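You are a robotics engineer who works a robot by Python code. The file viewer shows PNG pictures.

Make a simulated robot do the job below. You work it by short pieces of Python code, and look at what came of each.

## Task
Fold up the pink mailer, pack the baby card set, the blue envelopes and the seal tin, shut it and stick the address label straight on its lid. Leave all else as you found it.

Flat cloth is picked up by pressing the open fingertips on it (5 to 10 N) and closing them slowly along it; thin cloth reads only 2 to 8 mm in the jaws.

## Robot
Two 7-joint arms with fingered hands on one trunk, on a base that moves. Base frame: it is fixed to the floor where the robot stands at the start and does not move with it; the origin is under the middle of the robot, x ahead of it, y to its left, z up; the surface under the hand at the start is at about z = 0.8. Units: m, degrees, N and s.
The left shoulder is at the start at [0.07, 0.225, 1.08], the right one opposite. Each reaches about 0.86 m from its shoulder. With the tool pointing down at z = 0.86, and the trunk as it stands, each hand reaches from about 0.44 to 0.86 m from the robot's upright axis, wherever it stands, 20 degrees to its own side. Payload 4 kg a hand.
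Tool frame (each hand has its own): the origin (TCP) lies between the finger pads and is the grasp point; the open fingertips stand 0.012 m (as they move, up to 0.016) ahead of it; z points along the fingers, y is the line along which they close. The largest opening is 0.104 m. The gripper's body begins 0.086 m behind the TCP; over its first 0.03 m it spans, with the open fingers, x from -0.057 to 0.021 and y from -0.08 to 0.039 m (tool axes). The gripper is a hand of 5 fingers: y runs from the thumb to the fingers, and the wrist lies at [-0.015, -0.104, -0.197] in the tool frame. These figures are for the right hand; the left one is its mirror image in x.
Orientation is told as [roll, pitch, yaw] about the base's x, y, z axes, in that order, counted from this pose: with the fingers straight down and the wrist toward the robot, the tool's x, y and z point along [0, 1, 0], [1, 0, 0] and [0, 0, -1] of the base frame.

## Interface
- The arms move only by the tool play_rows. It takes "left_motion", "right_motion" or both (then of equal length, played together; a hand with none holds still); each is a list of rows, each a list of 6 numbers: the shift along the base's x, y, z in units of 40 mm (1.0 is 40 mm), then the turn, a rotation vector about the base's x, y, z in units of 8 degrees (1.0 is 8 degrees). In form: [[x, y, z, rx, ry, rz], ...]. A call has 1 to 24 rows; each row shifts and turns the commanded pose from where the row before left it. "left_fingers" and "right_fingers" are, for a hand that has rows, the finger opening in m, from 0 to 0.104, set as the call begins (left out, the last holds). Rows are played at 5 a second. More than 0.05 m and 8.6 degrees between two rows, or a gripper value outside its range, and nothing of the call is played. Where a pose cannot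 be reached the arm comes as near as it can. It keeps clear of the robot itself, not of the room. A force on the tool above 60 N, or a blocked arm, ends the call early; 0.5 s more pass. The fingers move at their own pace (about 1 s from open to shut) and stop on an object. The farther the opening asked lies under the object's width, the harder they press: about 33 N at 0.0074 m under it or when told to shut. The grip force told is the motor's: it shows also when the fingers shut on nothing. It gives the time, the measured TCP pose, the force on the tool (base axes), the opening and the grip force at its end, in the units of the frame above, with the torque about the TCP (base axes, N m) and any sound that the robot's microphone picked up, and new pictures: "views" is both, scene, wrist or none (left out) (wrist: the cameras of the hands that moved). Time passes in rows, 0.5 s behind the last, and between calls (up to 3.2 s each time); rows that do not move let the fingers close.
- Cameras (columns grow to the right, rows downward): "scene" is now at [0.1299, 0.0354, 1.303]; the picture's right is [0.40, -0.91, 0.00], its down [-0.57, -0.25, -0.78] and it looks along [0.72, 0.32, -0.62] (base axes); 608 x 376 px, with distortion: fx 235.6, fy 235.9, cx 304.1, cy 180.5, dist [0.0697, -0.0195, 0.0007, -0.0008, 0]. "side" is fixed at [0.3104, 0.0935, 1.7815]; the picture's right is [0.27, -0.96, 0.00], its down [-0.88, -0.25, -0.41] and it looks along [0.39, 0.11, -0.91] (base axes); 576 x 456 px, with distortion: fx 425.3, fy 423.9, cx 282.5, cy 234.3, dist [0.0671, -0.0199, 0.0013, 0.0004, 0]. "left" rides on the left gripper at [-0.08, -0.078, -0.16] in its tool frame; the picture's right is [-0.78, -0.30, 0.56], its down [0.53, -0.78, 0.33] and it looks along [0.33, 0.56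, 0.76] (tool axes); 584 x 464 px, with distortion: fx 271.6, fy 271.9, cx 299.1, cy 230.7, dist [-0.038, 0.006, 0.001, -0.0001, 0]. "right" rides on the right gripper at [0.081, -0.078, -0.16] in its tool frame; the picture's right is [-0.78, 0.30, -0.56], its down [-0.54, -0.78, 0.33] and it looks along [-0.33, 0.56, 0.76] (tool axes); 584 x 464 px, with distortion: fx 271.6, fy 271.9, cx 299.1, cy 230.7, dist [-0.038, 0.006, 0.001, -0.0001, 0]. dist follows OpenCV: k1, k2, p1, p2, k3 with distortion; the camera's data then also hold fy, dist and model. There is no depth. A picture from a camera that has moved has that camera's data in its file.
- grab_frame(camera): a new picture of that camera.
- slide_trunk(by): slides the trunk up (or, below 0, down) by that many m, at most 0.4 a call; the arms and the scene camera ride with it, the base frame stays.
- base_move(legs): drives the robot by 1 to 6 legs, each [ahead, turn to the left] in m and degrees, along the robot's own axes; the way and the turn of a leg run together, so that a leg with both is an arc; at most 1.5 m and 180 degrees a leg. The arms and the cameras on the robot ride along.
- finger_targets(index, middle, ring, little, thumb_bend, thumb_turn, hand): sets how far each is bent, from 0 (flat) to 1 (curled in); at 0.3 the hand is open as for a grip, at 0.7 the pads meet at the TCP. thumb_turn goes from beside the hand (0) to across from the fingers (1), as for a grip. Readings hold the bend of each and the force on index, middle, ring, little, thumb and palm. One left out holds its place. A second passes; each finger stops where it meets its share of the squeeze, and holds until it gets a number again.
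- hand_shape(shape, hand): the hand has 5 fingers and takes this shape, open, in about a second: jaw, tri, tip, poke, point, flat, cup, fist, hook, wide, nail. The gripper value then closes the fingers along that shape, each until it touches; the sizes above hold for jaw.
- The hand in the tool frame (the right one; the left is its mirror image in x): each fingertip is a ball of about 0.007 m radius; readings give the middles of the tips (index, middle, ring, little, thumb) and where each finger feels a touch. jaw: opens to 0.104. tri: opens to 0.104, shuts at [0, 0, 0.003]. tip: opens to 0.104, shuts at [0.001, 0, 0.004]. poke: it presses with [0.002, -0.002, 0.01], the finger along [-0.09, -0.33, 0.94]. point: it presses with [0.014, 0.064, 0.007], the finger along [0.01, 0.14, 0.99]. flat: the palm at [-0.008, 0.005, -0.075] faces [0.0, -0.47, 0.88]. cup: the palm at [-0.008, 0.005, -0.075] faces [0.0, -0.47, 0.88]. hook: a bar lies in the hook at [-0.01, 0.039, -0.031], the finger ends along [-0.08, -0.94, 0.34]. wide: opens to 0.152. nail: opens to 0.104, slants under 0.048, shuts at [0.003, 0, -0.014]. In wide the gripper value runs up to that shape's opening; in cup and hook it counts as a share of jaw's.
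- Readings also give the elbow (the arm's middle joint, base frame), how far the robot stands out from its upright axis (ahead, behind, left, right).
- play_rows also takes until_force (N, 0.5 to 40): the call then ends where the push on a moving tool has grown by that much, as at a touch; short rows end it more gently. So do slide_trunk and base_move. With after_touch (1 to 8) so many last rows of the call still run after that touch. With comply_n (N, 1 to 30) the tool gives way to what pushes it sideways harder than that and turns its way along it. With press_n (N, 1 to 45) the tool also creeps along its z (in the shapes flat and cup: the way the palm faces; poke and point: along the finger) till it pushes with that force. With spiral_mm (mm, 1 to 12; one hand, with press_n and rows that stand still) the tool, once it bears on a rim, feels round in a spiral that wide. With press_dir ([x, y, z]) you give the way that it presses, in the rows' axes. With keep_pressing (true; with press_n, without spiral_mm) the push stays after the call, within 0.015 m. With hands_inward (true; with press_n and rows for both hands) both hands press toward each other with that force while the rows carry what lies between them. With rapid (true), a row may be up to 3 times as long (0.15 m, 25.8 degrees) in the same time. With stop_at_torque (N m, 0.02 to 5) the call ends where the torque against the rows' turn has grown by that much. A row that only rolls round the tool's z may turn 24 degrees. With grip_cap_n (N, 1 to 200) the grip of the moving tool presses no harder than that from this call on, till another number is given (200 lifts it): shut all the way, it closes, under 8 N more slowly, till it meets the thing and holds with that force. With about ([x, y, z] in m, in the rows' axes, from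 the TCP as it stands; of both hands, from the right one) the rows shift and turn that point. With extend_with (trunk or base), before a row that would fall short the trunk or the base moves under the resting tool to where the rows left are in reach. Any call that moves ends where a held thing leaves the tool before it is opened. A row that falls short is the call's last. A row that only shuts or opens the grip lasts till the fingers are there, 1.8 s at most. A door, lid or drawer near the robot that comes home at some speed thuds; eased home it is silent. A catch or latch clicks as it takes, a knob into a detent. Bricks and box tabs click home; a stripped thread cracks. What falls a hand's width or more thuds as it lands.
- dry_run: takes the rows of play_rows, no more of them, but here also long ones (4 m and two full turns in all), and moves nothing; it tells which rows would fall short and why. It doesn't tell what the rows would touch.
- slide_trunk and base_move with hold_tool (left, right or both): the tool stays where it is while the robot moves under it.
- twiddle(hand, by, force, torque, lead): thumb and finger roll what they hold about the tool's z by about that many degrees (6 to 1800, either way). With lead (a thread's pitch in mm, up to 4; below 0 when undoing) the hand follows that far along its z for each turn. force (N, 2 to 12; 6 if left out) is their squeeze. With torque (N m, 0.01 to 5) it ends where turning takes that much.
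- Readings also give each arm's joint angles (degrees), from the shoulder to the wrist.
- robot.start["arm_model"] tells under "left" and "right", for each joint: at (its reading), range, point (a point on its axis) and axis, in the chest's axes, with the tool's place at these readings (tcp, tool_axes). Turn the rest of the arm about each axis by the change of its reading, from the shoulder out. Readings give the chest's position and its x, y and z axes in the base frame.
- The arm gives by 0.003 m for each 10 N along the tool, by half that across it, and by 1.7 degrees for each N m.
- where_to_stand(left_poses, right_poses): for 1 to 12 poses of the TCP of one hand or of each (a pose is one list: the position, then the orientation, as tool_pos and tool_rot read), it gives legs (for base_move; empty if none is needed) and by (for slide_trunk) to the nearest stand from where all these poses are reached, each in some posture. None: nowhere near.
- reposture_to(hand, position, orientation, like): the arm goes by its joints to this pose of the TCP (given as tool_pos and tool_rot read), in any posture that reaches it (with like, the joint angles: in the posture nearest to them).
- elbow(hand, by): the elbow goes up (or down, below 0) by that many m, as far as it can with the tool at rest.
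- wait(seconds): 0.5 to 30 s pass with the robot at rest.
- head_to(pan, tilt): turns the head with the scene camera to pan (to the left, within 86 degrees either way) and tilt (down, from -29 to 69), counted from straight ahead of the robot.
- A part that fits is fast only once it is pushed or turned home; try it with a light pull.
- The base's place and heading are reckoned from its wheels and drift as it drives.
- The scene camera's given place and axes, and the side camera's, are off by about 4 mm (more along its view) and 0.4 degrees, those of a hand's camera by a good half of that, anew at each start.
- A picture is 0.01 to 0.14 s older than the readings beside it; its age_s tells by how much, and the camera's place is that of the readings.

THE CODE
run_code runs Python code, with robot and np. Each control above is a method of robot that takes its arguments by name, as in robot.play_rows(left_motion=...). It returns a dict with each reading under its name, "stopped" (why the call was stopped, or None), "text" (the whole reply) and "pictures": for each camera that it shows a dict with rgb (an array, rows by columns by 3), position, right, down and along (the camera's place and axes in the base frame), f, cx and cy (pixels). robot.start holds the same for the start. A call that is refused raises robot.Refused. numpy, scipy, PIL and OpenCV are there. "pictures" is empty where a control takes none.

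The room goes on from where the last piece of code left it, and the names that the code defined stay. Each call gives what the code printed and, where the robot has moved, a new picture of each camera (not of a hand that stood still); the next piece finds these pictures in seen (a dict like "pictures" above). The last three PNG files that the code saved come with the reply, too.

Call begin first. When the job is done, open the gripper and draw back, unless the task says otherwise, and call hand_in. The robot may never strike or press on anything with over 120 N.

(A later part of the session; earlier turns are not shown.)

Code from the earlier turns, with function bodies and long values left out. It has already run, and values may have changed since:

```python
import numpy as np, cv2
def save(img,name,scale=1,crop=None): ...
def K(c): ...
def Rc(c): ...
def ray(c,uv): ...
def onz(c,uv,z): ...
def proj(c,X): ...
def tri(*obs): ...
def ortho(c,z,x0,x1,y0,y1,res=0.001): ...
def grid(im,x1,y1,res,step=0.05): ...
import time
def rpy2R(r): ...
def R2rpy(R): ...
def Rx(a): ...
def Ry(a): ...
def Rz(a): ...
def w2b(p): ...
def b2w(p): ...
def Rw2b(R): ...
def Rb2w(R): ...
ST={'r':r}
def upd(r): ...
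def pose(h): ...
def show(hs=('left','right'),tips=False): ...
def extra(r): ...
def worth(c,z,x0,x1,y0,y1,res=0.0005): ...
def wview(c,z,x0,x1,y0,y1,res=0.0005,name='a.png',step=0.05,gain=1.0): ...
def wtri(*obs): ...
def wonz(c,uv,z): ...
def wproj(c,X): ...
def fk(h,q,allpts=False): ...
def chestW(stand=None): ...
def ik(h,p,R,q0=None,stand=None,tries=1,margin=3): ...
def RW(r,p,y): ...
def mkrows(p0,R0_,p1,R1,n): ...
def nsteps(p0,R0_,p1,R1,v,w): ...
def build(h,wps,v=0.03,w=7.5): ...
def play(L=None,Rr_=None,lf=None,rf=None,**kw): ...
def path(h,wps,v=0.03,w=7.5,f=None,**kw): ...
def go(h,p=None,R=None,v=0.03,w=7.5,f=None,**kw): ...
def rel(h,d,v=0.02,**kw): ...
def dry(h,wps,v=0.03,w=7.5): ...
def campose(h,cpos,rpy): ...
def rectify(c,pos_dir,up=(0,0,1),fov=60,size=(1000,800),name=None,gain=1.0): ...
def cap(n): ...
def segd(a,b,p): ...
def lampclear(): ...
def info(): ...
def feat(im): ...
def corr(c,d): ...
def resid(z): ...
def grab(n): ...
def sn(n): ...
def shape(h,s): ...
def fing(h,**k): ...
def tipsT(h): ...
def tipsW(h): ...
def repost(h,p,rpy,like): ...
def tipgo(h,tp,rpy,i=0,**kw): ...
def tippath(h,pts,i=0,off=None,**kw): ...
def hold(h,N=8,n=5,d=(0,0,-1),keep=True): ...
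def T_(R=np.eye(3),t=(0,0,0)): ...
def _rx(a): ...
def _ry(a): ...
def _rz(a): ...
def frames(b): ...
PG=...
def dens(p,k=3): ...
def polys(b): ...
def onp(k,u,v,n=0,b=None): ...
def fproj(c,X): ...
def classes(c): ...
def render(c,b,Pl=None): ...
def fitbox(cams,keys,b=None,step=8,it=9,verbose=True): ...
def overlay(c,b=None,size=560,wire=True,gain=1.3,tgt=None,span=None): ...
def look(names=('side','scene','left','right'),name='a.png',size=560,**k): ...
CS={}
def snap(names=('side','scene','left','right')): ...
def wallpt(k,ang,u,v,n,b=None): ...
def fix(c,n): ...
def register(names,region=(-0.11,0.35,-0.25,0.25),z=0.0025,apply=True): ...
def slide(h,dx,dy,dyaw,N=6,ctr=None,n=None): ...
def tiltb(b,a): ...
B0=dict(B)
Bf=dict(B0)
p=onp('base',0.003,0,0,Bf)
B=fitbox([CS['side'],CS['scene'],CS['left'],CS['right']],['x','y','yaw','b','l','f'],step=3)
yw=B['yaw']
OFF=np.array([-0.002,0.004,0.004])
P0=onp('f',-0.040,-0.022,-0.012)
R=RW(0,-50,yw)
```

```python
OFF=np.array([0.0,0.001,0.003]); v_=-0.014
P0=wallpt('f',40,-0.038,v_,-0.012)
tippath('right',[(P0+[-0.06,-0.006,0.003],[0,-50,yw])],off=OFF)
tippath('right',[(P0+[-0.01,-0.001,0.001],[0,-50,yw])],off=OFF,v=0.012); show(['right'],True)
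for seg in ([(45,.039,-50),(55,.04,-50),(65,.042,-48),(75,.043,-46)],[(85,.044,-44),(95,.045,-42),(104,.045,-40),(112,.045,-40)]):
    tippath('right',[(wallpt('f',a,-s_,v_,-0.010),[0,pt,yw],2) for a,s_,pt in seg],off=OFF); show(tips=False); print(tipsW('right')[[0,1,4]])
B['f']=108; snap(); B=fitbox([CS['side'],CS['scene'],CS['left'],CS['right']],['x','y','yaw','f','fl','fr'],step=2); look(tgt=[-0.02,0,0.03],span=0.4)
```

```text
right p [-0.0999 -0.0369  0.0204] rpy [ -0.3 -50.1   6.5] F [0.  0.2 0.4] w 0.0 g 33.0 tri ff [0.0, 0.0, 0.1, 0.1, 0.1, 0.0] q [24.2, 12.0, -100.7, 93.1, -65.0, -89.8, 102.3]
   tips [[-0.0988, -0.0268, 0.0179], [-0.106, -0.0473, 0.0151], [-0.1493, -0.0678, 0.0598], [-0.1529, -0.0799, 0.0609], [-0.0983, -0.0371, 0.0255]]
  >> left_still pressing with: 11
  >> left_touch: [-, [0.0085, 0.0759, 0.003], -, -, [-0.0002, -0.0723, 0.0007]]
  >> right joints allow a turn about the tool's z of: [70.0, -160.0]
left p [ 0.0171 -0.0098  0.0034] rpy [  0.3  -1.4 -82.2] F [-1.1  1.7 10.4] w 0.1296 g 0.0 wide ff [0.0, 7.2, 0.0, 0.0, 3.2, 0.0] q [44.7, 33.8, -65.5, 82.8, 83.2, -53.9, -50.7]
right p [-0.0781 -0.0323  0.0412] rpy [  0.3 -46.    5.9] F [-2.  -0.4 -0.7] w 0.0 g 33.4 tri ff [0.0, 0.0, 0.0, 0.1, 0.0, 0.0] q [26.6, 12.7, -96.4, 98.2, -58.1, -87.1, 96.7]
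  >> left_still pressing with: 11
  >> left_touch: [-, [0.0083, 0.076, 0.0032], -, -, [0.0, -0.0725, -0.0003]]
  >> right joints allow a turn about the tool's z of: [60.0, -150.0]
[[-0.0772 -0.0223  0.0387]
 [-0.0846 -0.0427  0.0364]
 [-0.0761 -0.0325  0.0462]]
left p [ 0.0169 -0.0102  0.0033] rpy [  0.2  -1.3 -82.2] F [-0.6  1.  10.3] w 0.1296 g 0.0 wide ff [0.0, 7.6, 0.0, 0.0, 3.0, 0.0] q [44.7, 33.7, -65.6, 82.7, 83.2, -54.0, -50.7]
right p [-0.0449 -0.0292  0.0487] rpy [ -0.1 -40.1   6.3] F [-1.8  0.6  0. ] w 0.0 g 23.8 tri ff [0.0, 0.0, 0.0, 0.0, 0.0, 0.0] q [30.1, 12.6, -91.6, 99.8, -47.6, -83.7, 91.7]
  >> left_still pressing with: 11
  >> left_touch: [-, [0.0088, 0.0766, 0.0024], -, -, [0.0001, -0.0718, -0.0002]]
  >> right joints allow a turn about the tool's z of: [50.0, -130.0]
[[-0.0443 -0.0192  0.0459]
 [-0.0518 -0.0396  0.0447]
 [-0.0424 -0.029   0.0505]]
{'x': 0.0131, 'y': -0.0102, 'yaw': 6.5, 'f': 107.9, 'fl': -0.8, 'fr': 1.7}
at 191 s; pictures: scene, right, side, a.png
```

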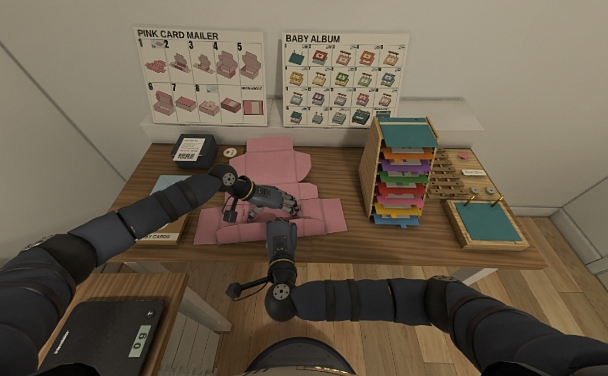

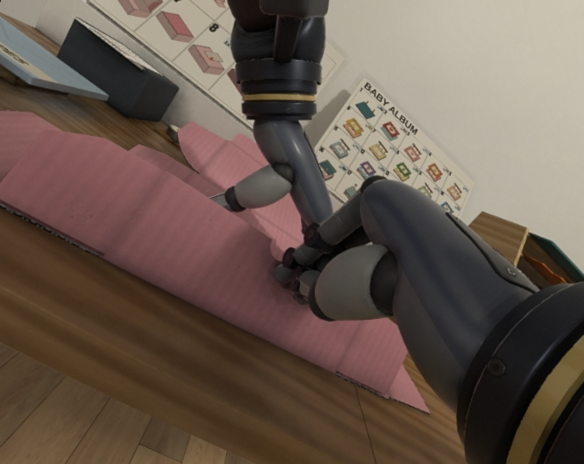

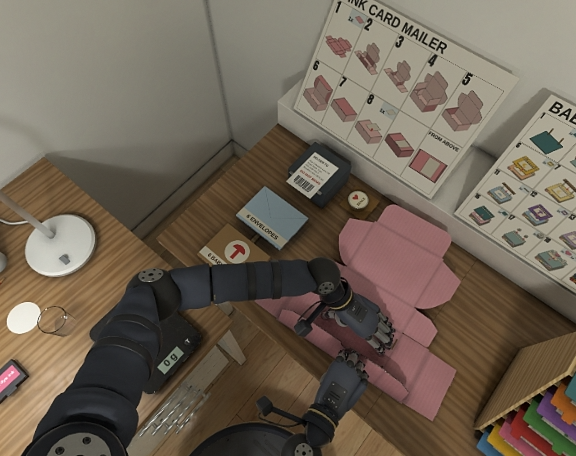

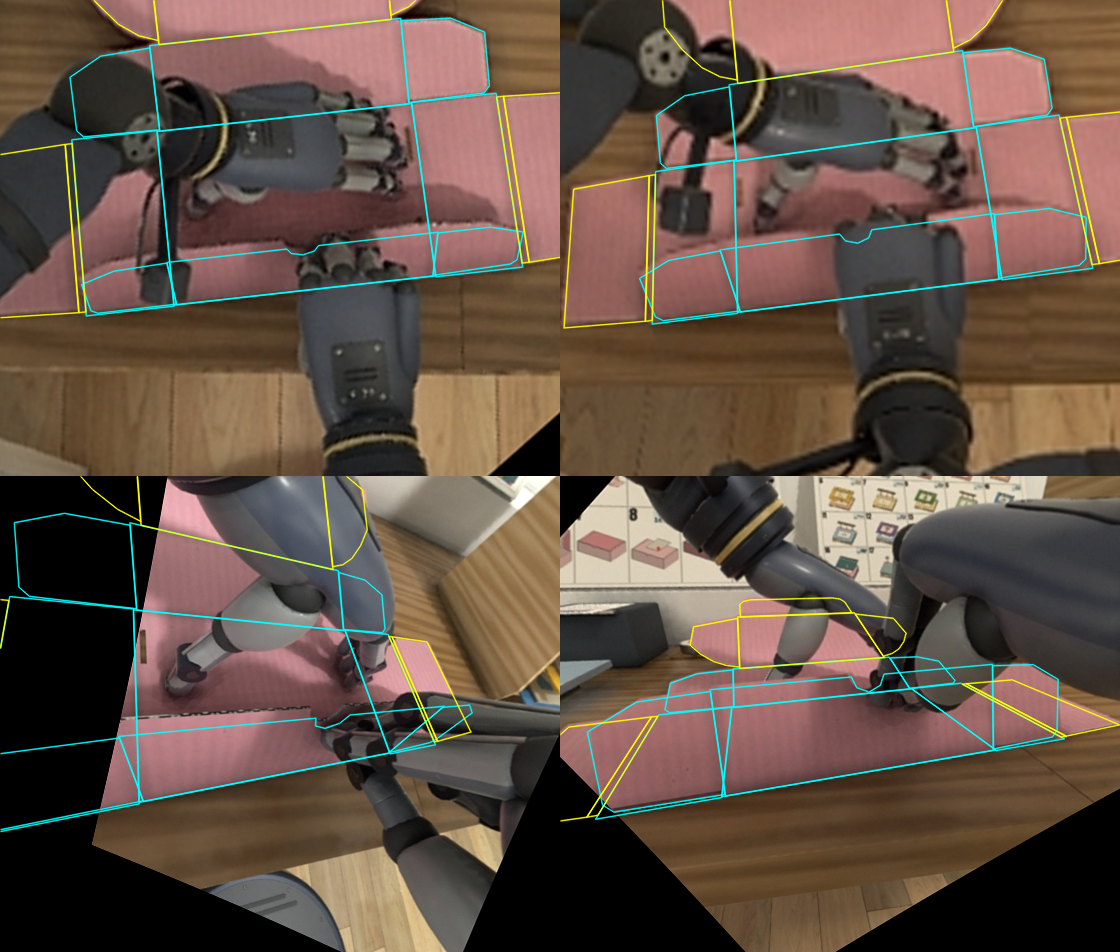

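```python
from matplotlib.path import Path as MP
```

```text
Traceback (most recent call last):
  File "code34", line 2, in <module>
    from matplotlib.path import Path as MP
ModuleNotFoundError: No module named 'matplotlib'
at 191 s; pictures: none, as the robot has not moved
```

```python
from scipy.ndimage import map_coordinates
ES={}
for k,v in PG.items():
    v=np.array(v,float); q=np.roll(v,-1,0); pts=[];tg=[]
    if k[0]=='p': continue
    for a,b_ in zip(v,q):
        n=max(1,int(np.linalg.norm(b_-a)/0.006))
        for i in range(n): pts.append(a+(b_-a)*(i+.5)/n); tg.append((b_-a)/np.linalg.norm(b_-a))
    ES[k]=(np.c_[np.array(pts),np.zeros(len(pts)),np.ones(len(pts))],np.c_[np.array(tg),np.zeros((len(pts),2))])
HULL={}
for k,v in PG.items():
    from scipy.spatial import ConvexHull
    HULL[k]=ConvexHull(np.array(v,float)).equations
def edgepts(b):
    F=frames(b); return np.concatenate([(ES[k][0]@F[k].T)[:,:3] for k in ES]),np.concatenate([(ES[k][1]@F[k].T)[:,:3] for k in ES]),F
def visible(o,X,F):
    vis=np.ones(len(X),bool)
    for k in PG:
        Ti=np.linalg.inv(F[k]); ol=Ti[:3,:3]@o+Ti[:3,3]; Xl=X@Ti[:3,:3].T+Ti[:3,3]
        cr=(Xl[:,2]*ol[2]<0)&(np.abs(Xl[:,2])>0.001); t=ol[2]/(ol[2]-Xl[:,2]+1e-12); Q=ol[:2]+t[:,None]*(Xl[:,:2]-ol[:2])
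        vis&=~(cr&((Q@HULL[k][:,:2].T+HULL[k][:,2]).max(1)<0))
    return vis
def prep(c):
    pk,bg=classes(c); g=np.log(c['rgb'].astype(np.float32).mean(2)+12); hand=cv2.dilate((~pk&~bg).astype(np.uint8),np.ones((1,1),np.uint8))
    hand=cv2.dilate(cv2.morphologyEx(hand,cv2.MORPH_OPEN,np.ones((6,6),np.uint8)),np.ones((7,7),np.uint8))>0
    near=cv2.dilate(pk.astype(np.uint8),np.ones((5,5),np.uint8))>0
    g=cv2.GaussianBlur(g,(0,0),0.8); gx=cv2.Sobel(g,cv2.CV_32F,1,0)/8;gy=cv2.Sobel(g,cv2.CV_32F,0,1)/8
    m=np.sqrt(gx*gx+gy*gy)+1e-6; w=np.minimum(m/0.03,1)*(near&~hand)/m**2
    J=[cv2.GaussianBlur((a*w).astype(np.float32),(0,0),1.2) for a in (gx*gx,gx*gy,gy*gy)]
    return cv2.GaussianBlur(bg.astype(np.float32)-pk.astype(np.float32),(0,0),0.8),J
def fitbox(cams,keys,b=None,step=4,it=7,verbose=True,we=1.0):
    b=dict(b or B); PR=[prep(c) for c in cams]; OO=[b2w(c['position']) for c in cams]
    def cost(bb,VIS):
        Pl=polys(bb); X,Tg,F=edgepts(bb); tot=0
        for c,(w,J),vis in zip(cams,PR,VIS):
            m=render(c,bb,Pl); tot+=cv2.mean(w,m)[0]*cv2.countNonZero(m)
            uv=fproj(c,X[vis]); d=fproj(c,X[vis]+0.002*Tg[vis])-uv; ln=np.linalg.norm(d,axis=1)+1e-9; nx,ny=-d[:,1]/ln,d[:,0]/ln
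            j=[map_coordinates(a,[uv[:,1],uv[:,0]],order=1,mode='constant') for a in J]
            tot-=we*3*((j[0]*nx*nx+2*j[1]*nx*ny+j[2]*ny*ny)*np.minimum(ln*3,6)).sum()
        return tot
    st=step; rs=np.random.RandomState(1); sc=lambda k:0.001 if k in 'xyz' else (0.4 if k in('yaw','roll','pitch') else 1.5)
    for _ in range(it):
        X,Tg,F=edgepts(b); VIS=[visible(o,X,F) for o in OO]; best=cost(b,VIS)
        for rep in range(3):
            imp=False
            mv=[{k:sg} for k in keys for sg in (1,-1)]+[{k:rs.randn() for k in rs.choice(keys,min(3,len(keys)),replace=False)} for _ in range(len(keys))]
            for m in mv:
                for _2 in range(8):
                    bb=dict(b)
                    for k,v in m.items(): bb[k]+=v*st*sc(k)
                    cc=cost(bb,VIS)
                    if cc<best-1e-3: best,b,imp=cc,bb,True
                    else: break
            if not imp: break
        st*=0.62
    if verbose: print({k:round(float(b[k]),4 if k in 'xyz' else 1) for k in keys})
    return b
def fit(keys,names=('side','scene','left','right'),new=True,**k):
    global B
    if new: snap(names)
    B=fitbox([CS[n] for n in names],keys.split(),**k)
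t0=time.time(); fit('x y yaw f fl fr',new=False,step=3); print(time.time()-t0)
rel('right',[-0.07,-0.008,0.01],v=0.008); upd(robot.wait(seconds=2)); B['f']=90
fit('x y yaw f fl fr b l'); look(tgt=[-0.02,0,0.03],span=0.4)
```

```text
{'x': 0.0133, 'y': -0.0093, 'yaw': 6.5, 'f': 114.1, 'fl': -2.3, 'fr': -3.5}
4.563250303268433
{'x': 0.0101, 'y': -0.0095, 'yaw': 6.4, 'f': 80.1, 'fl': 1.9, 'fr': 0.2, 'b': 24.7, 'l': -10.8}
at 195 s; pictures: scene, right, side, a.png
```

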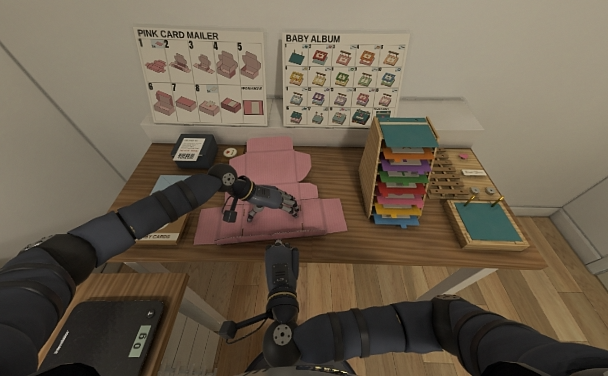

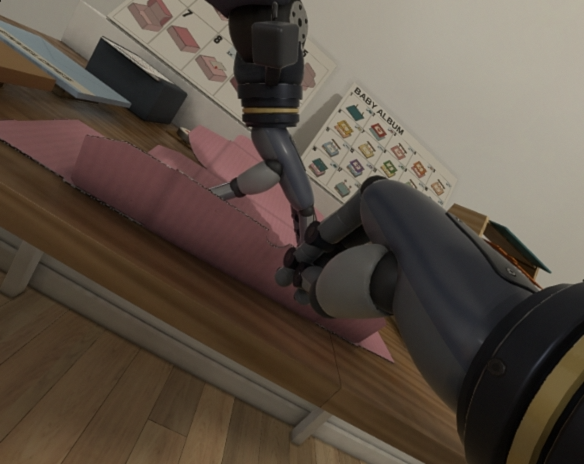

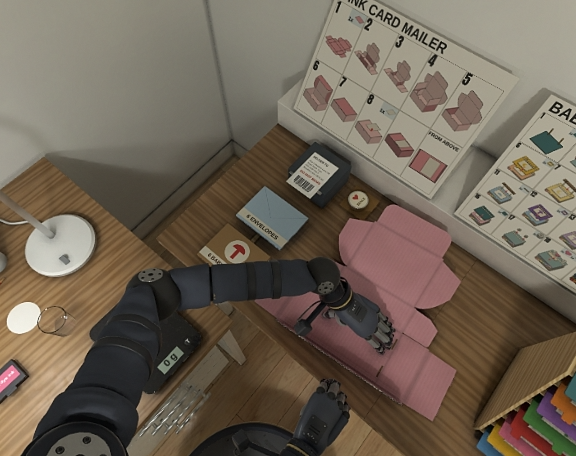

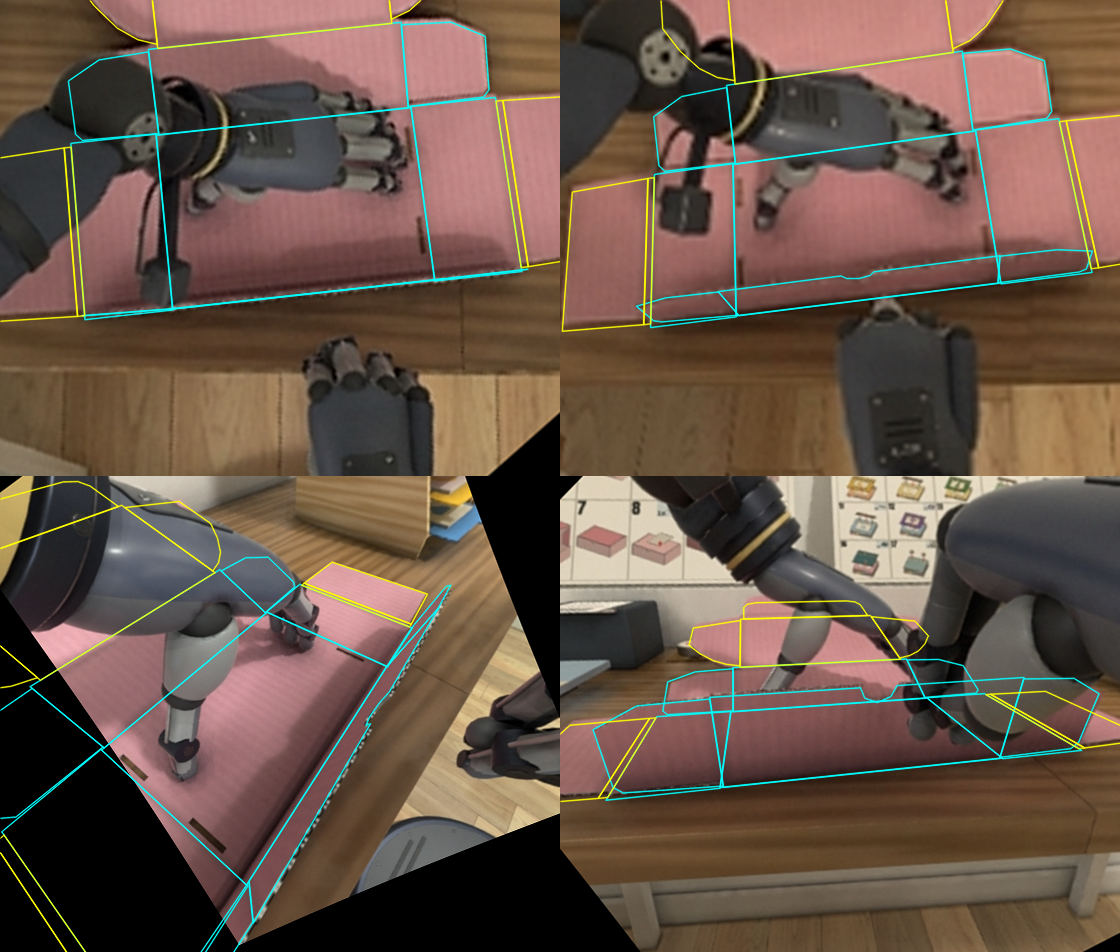

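```python
B.update(x=0.0133,y=-0.0093,yaw=6.5,b=19,l=-1.5,fl=0,fr=0,f=77); yw=6.5
tippath('right',[(wallpt('f',a,-s_,v_,-0.010),[0,pt,yw],3) for a,s_,pt in [(70,.044,-42),(85,.044,-42),(100,.044,-40),(112,.044,-40),(121,.044,-40),(129,.044,-40)]],off=OFF); show()
B['f']=131; fit('f',step=2); look(['left','side'],tgt=[-0.02,0,0.03],span=0.3,name='b.png')
tippath('right',[(wallpt('f',a,-s_,v_,-0.010),[0,pt,yw],3) for a,s_,pt in [(112,.044,-40),(90,.044,-40),(60,.06,-40)]],off=OFF); upd(robot.wait(seconds=2))
B['f']=88; fit('f',step=2); look(['left','side'],tgt=[-0.02,0,0.03],span=0.3)
```

```text
left p [ 0.0168 -0.0106  0.0045] rpy [  0.3  -1.4 -82.1] F [-0.3  1.8 10.8] w 0.1293 g 0.0 wide ff [0.0, 7.2, 0.0, 0.0, 3.6, 0.0] q [44.7, 33.7, -65.5, 82.7, 83.2, -53.9, -50.7]
right p [-0.034  -0.031   0.0459] rpy [ -0.2 -40.3   6.8] F [-0.9 -0.4  2.1] w 0.0 g 21.7 tri ff [0.0, 0.0, 0.0, 0.0, 0.0, 0.0] q [30.7, 12.9, -91.4, 98.6, -47.2, -82.0, 92.6]
  >> left_still pressing with: 11
  >> left_touch: [-, [0.0095, 0.0757, 0.0034], -, -, [-0.0001, -0.072, 0.0002]]
  >> right joints allow a turn about the tool's z of: [50.0, -130.0]
{'f': 123.0}
{'f': 84.2}
at 205 s; pictures: scene, right, side, b.png, a.png
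```

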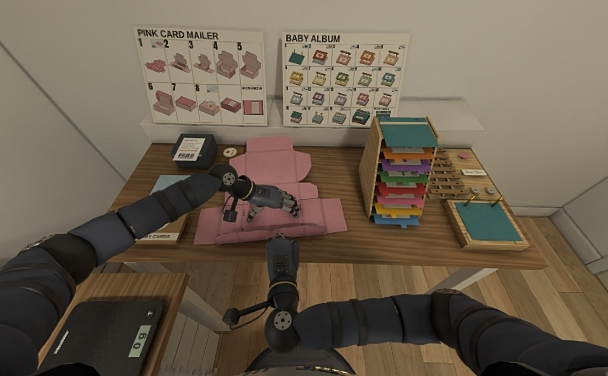

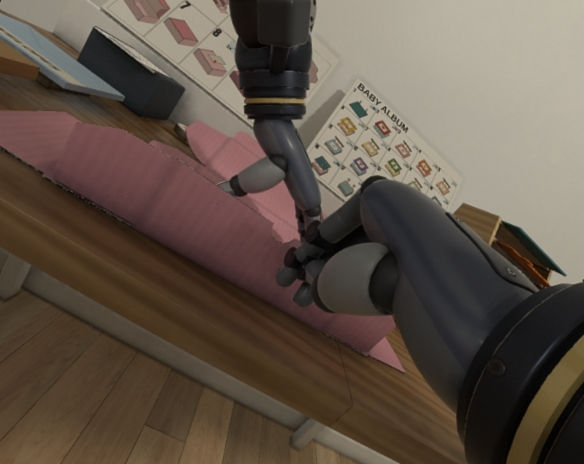

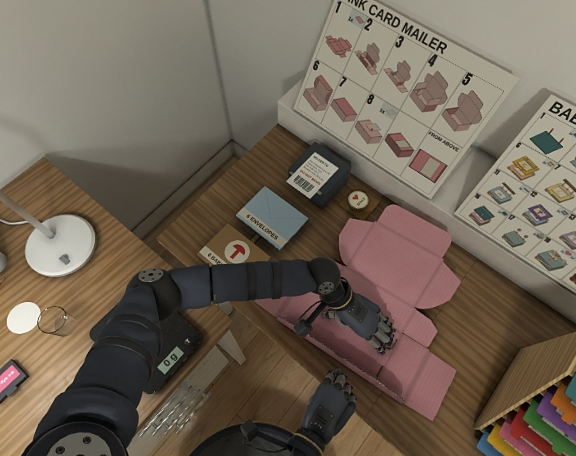

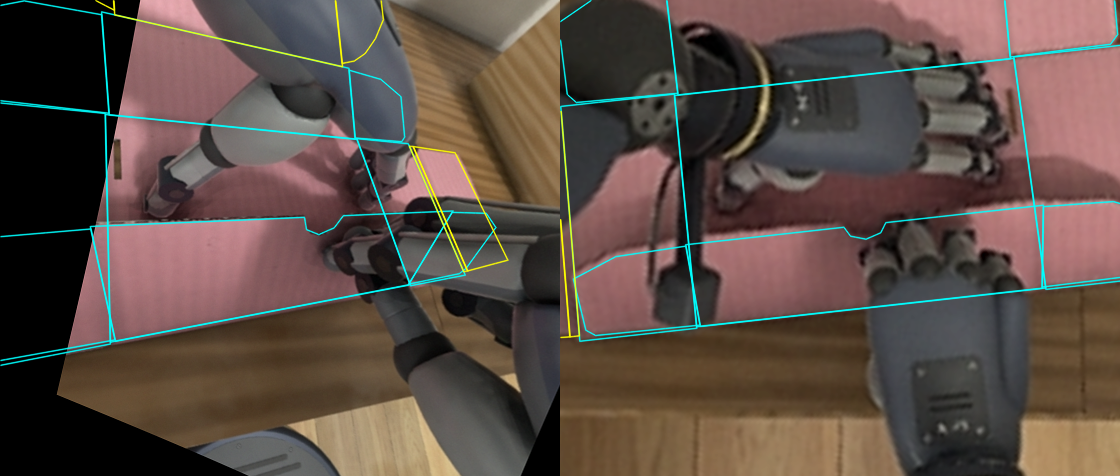

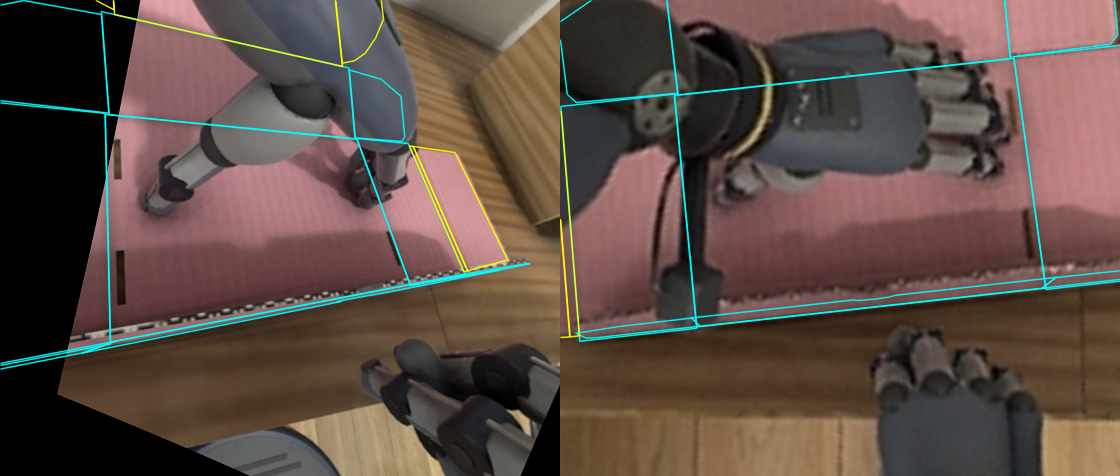

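```python
B['f']=90; fit('f',new=False,step=1)
go('right',[-0.14,-0.19,0.13],[0,-25,30]); show(['right'])
rel('left',[0,0,0.008],v=0.004)
p,R=pose('left')
go('left',[-0.02,-0.012,p[2]],[0,-1,-88],v=0.008); 
go('left',[-0.084,-0.012,p[2]],[0,-1,-90],v=0.006); show(['left'],True)
rel('left',[0.02,0,0],v=0.006)
B.update(x=-0.034,y=-0.012,yaw=0); fit('x y yaw f b',names=('side','scene','left'),step=6); look(['side','scene'])
```

```text
{'f': 84.2}
right p [-0.1382 -0.18    0.1261] rpy [  0.1 -25.9  28.5] F [-0.1 -0.9 -0.4] w 0.0 g 33.1 tri ff [0.0, 0.0, 0.1, 0.1, 0.1, 0.0] q [39.9, 56.8, -96.1, 143.8, -27.0, -63.8, 81.2]
  >> left_still pressing with: 11
  >> left_touch: [-, [0.0088, 0.0756, 0.0027], -, -, [0.0002, -0.0727, 0.0]]
  >> right hand out of reach, approached as far as the arm can: row 7 (row 7: joint 4 at its end (1 is at the shoulder); short by 0.011 m and 2.0 degrees)
  >> right joints allow a turn about the tool's z of: [30.0, -80.0]
left p [-0.0835 -0.0122  0.0064] rpy [ -0.3  -0.9 -90.1] F [0.3 0.3 0.2] w 0.1298 g 0.1 wide ff [0.2, 0.0, 0.1, 0.1, 0.0, 0.0] q [38.3, 42.2, -67.8, 102.0, 77.9, -53.7, -46.1]
   tips [[-0.0891, -0.0832, 0.0124], [-0.0722, -0.0849, 0.011], [-0.0566, -0.0843, 0.0154], [-0.0403, -0.0807, 0.0364], [-0.0829, 0.06, 0.0104]]
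  >> left joints allow a turn about the tool's z of: [170.0, -160.0]
{'x': -0.027, 'y': -0.016, 'yaw': -1.8, 'f': 83.8, 'b': 19.9}
at 214 s; pictures: scene, right, left, side, a.png
```

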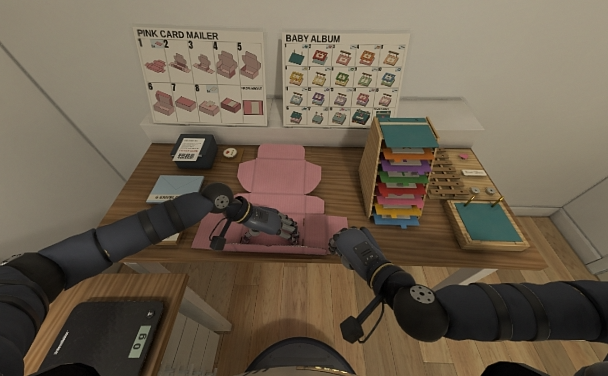

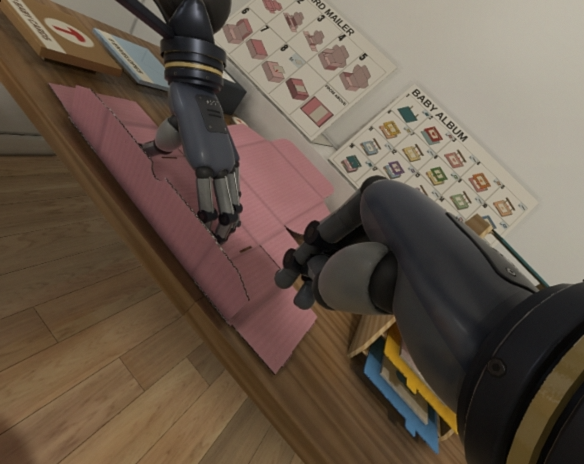

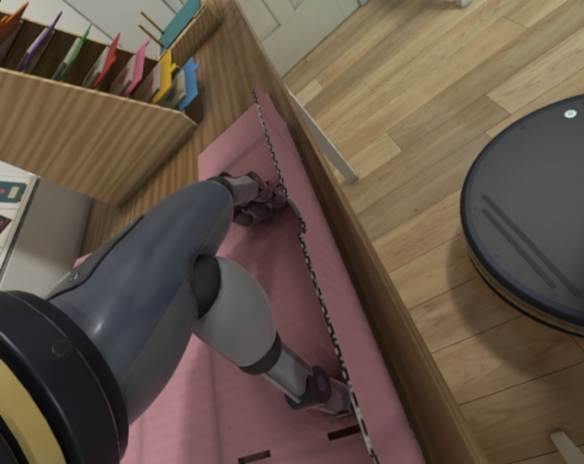

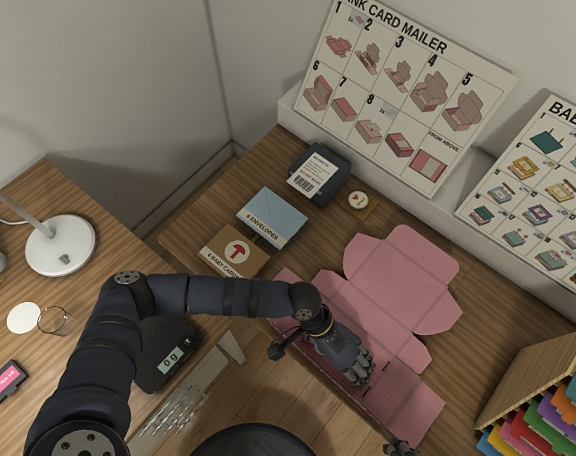

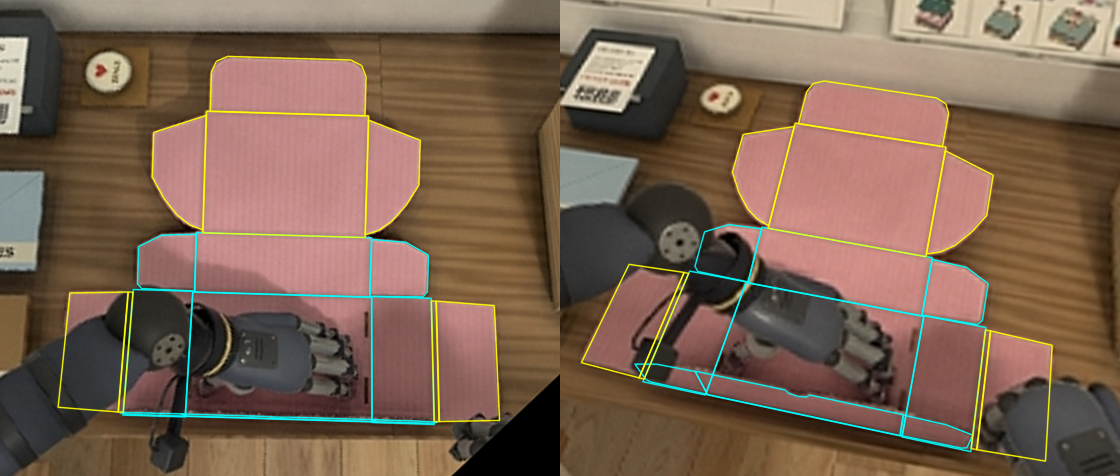

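```python
B['f']=87
rel('left',[0.015,0,0.13],v=0.02); go('left',[0.08,0.14,0.17],[0,0,-10]); shape('left','tri'); play(L=[[0.]*6]*3,lf=0.03)
shape('right','wide')
p=onp('base',-0.003,-0.015,0); yw=B['yaw']
print(ik('right',[p[0],p[1],0.1],RW(0,0,80)),ik('right',[p[0],p[1],0.0],RW(0,0,80)))
go('right',[p[0]-0.02,p[1]-0.05,0.13],[0,-5,60],f=0.115); go('right',[p[0],p[1],0.09],[0,-0.8,82+yw]);go('right',[p[0],p[1],0.018],[0,-0.8,82+yw],v=0.012)
rel('right',[0,0,-0.02],v=0.002,until_force=3); hold('right',10); show(tips=True); info()
q=onp('dl',0.12,0.018,0); print(q,ik('left',q,RW(0,20,yw)),tipsT('left'))
```

```text
(np.float64(0.0), array([ 59.,  22., -78.,  97.,  67., -56., -10.]), array([-0.146, -0.426,  0.291])) (np.float64(0.0), array([ 57.,  20., -90.,  86.,  68., -41., -14.]), array([-0.15 , -0.413,  0.277]))
left p [0.0789 0.1375 0.1689] rpy [  0.1  -0.4 -10. ] F [0.1 0.3 0.7] w 0.0279 g 0.0 tri ff [0.1, 0.0, 0.0, 0.0, 0.1, 0.0] q [50.0, 51.8, -53.6, 107.3, 46.0, -69.2, 37.8]
   tips [[0.0993, 0.1243, 0.164], [0.1014, 0.1432, 0.1653], [0.0762, 0.1633, 0.2241], [0.0772, 0.1746, 0.2308], [0.0559, 0.1415, 0.1658]]
right p [-0.0303 -0.0318  0.0077] rpy [-0.5 -1.5 80.3] F [-0.4 -1.5  9.6] w 0.1163 g 0.0 wide ff [0.0, 6.9, 0.1, 0.0, 3.1, 0.1] q [75.4, 16.3, -116.0, 86.7, 78.7, -21.6, -4.9]
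   tips [[-0.0258, 0.0317, 0.0095], [-0.0085, 0.0308, 0.0075], [0.0068, 0.0286, 0.0122], [0.0222, 0.0206, 0.0318], [-0.0419, -0.0954, 0.0087]]
  >> left_mean force: [0.17, 0.28, 0.15]
  >> right_mean force: [-1.41, -1.29, 7.9]
  >> right_still pressing with: 10
  >> right_touch: [-, [-0.0081, 0.068, 0.0083], -, -, [0.0017, -0.0691, 0.0054]]
  >> right joints allow a turn about the tool's z of: [0.0, 0.0]
chest [-0.4919 -0.1003  0.4519] head 0.5 elbows [-0.25   0.376  0.324] [-0.108 -0.398  0.363]
lamp clearance 0.243
[0.2162 0.0816 0.0623] (np.float64(0.0), array([ 68.,   7., -56.,  25.,  50., -65.,  13.]), array([-0.115,  0.152,  0.338])) [[-0.0095  0.0223  0.005 ]
 [ 0.0095  0.0211  0.0038]
 [ 0.0251 -0.0068 -0.0552]
 [ 0.0364 -0.0077 -0.0619]
 [ 0.     -0.0234  0.0029]]
at 233 s; pictures: scene, right, left, side
```

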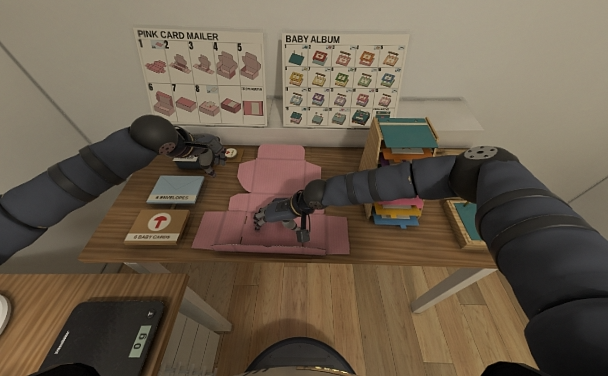

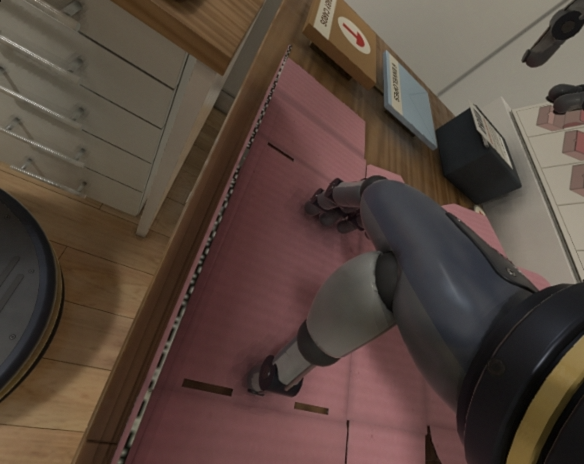

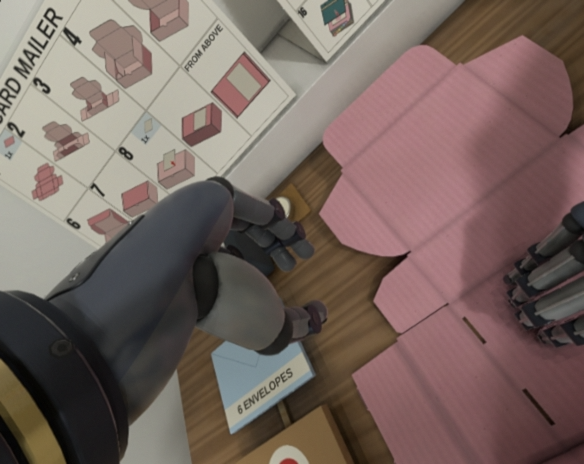

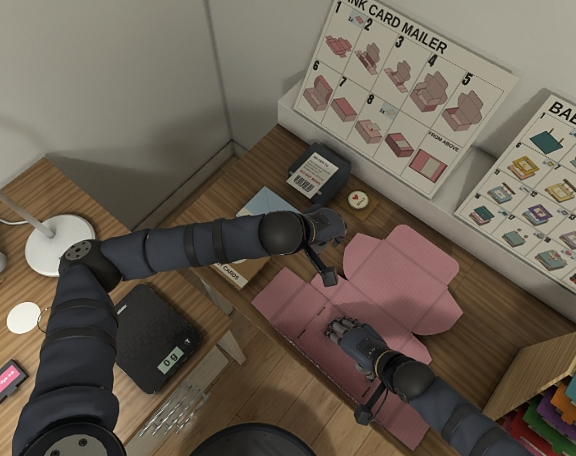

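```python
def bp(k,u,v,n,**a):
    bb=dict(B); bb.update(a); return onp(k,u,v,n,bb)
fit('x y yaw b l dl',names=('side','scene','left'),step=2)
tippath('left',[(bp('dl',0.138,0.019,0.035),[0,18,yw])]); 
tippath('left',[(bp('dl',0.135,0.019,-0.018),[0,20,yw]),(bp('dl',0.110,0.019,-0.021),[0,20,yw])],v=0.008); show(['left'],True)
l0=B['l']
tippath('left',[(bp('dl',u,0.019,n,b=a,l=l0+3),[0,pt,yw],3) for a,u,n,pt in [(27,.107,-.017,20),(36,.104,-.014,20),(45,.102,-.012,20)]]); show(tips=True)
B['b']=45; fit('b l dl',step=3); look()
```

```text
{'x': -0.0265, 'y': -0.0141, 'yaw': -1.8, 'b': 20.2, 'l': -2.5, 'dl': -0.2}
left p [0.1956 0.0963 0.0498] rpy [-0.2 20.4 -1.9] F [-0.8  0.3 -0.8] w 0.0279 g 0.1 tri ff [0.1, 0.1, 0.0, 0.1, 0.0, 0.0] q [63.0, 14.3, -57.6, 38.8, 49.8, -68.0, 17.7]
   tips [[0.2145, 0.0862, 0.0374], [0.2144, 0.1052, 0.0389], [0.2093, 0.1212, 0.1038], [0.2111, 0.1324, 0.1104], [0.1727, 0.097, 0.0552]]
  >> right_still pressing with: 10
  >> right_touch: [-, [-0.008, 0.0678, 0.008], -, -, [0.0008, -0.0645, 0.005]]
  >> left joints allow a turn about the tool's z of: [30.0, -40.0]
left p [0.1487 0.0954 0.1243] rpy [-0.1 19.6 -1.7] F [-0.1  0.2 -0.4] w 0.0308 g 0.0 tri ff [0.1, 0.2, 0.0, 0.1, 0.1, 0.0] q [61.8, 27.0, -58.2, 68.6, 51.4, -81.3, 30.8]
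   tips [[0.1683, 0.0855, 0.1132], [0.1675, 0.1043, 0.1136], [0.1615, 0.1202, 0.1785], [0.1632, 0.1315, 0.1851], [0.1257, 0.096, 0.1294]]
right p [-0.0306 -0.0322  0.0081] rpy [-0.6 -0.5 80.4] F [-0.6 -2.  11. ] w 0.1156 g 5.7 wide ff [0.6, 3.0, 0.0, 0.1, 7.5, 0.0] q [75.7, 15.9, -116.1, 86.5, 78.8, -22.5, -4.6]
   tips [[-0.0273, 0.0273, 0.0085], [-0.0094, 0.0297, 0.0084], [0.0064, 0.0283, 0.0115], [0.0214, 0.0215, 0.0326], [-0.0409, -0.0932, 0.0075]]
  >> right_still pressing with: 10
  >> right_touch: [[0.0061, 0.0588, 0.007], [-0.008, 0.0679, 0.0082], -, -, [0.0033, -0.067, 0.0061]]
  >> left joints allow a turn about the tool's z of: [70.0, -80.0]
{'b': 40.3, 'l': 5.0, 'dl': 6.3}
at 241 s; pictures: scene, left, side, a.png
```

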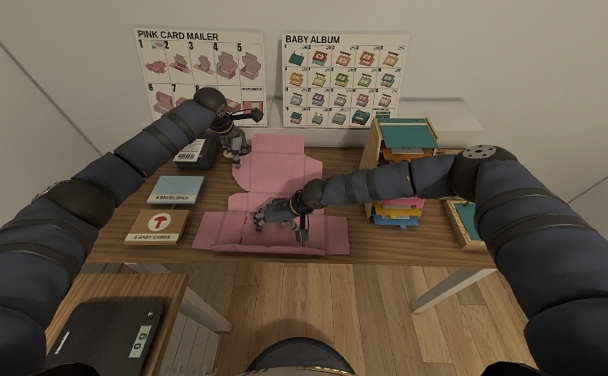

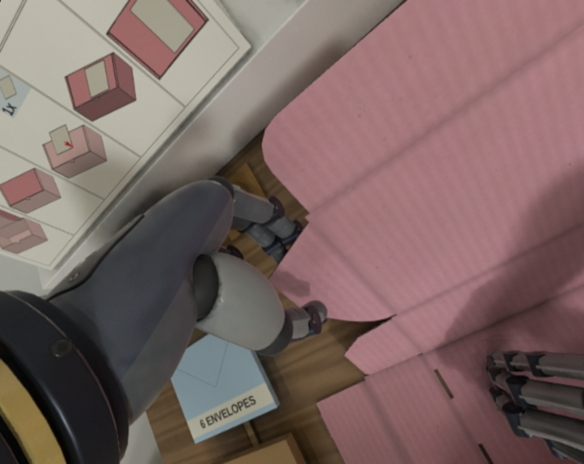

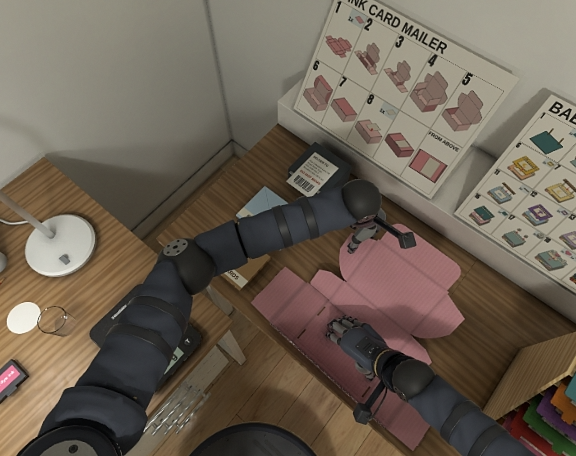

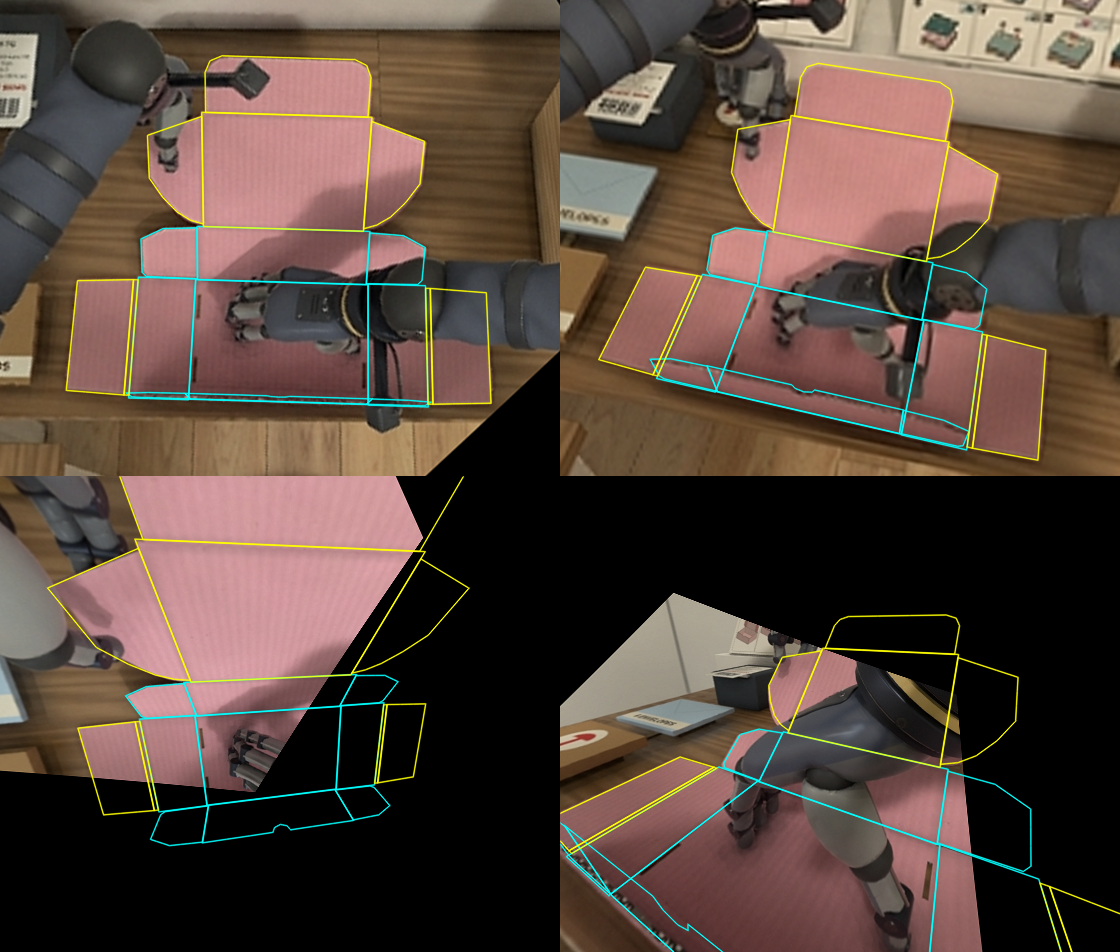

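```python
tippath('left',[(bp('dl',u,0.02,n,b=a,l=7,dl=7),[0,pt,yw],3) for a,u,n,pt in [(48,.100,-.012,20),(58,.098,-.010,15),(68,.096,-.009,8),(77,.096,-.009,0)]]); show(tips=False)
B.update(b=77,l=7); fit('b l dl',step=3); look(name='b.png',names=['side','scene'])
tippath('left',[(bp('dl',u,0.02,n,b=a,l=2,dl=2),[0,pt,yw],3) for a,u,n,pt in [(68,.098,-.009,8),(58,.1,-.012,12),(50,.104,-.018,15)]]); 
B.update(b=50,l=0,dl=0); fit('b l dl',step=3); look(names=['side','left']); show(['left'],True)
```

```text
left p [0.0519 0.1037 0.1624] rpy [ 0.3  0.1 -1.8] F [ 0.4  0.4 -0.4] w 0.0304 g 0.1 tri ff [0.5, 0.0, 0.0, 0.0, 0.0, 0.0] q [49.2, 47.8, -56.4, 114.0, 36.6, -79.1, 53.5]
right p [-0.0305 -0.0303  0.0095] rpy [-0.5 -1.  80.3] F [-0.2 -0.2 10.1] w 0.1134 g 1.0 wide ff [0.0, 4.3, 0.0, 0.0, 5.0, 0.0] q [75.5, 16.0, -116.0, 86.6, 78.4, -22.0, -4.4]
  >> left_touch: [[-0.0076, 0.016, 0.0029], -, -, -, -]
  >> right_still pressing with: 10
  >> right_touch: [-, [-0.0082, 0.0675, 0.0085], -, -, [0.0001, -0.0655, 0.0062]]
  >> left joints allow a turn about the tool's z of: [210.0, -120.0]
{'b': 76.7, 'l': 8.4, 'dl': 4.3}
{'b': 47.4, 'l': 1.9, 'dl': 7.6}
left p [0.1412 0.0944 0.1331] rpy [-0.3 15.  -1.9] F [0.9 0.3 0. ] w 0.0295 g 0.1 tri ff [0.2, 0.0, 0.1, 0.1, 0.1, 0.1] q [59.7, 30.6, -57.3, 77.4, 48.8, -80.3, 35.0]
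   tips [[0.1614, 0.0858, 0.1235], [0.1608, 0.1033, 0.1239], [0.1497, 0.1196, 0.1881], [0.1509, 0.1309, 0.1947], [0.1178, 0.0952, 0.1364]]
  >> right_still pressing with: 10
  >> right_touch: [-, [-0.0079, 0.0664, 0.0085], -, -, [0.0001, -0.0648, 0.0048]]
  >> left joints allow a turn about the tool's z of: [80.0, -100.0]
at 246 s; pictures: scene, left, side, b.png, a.png
```

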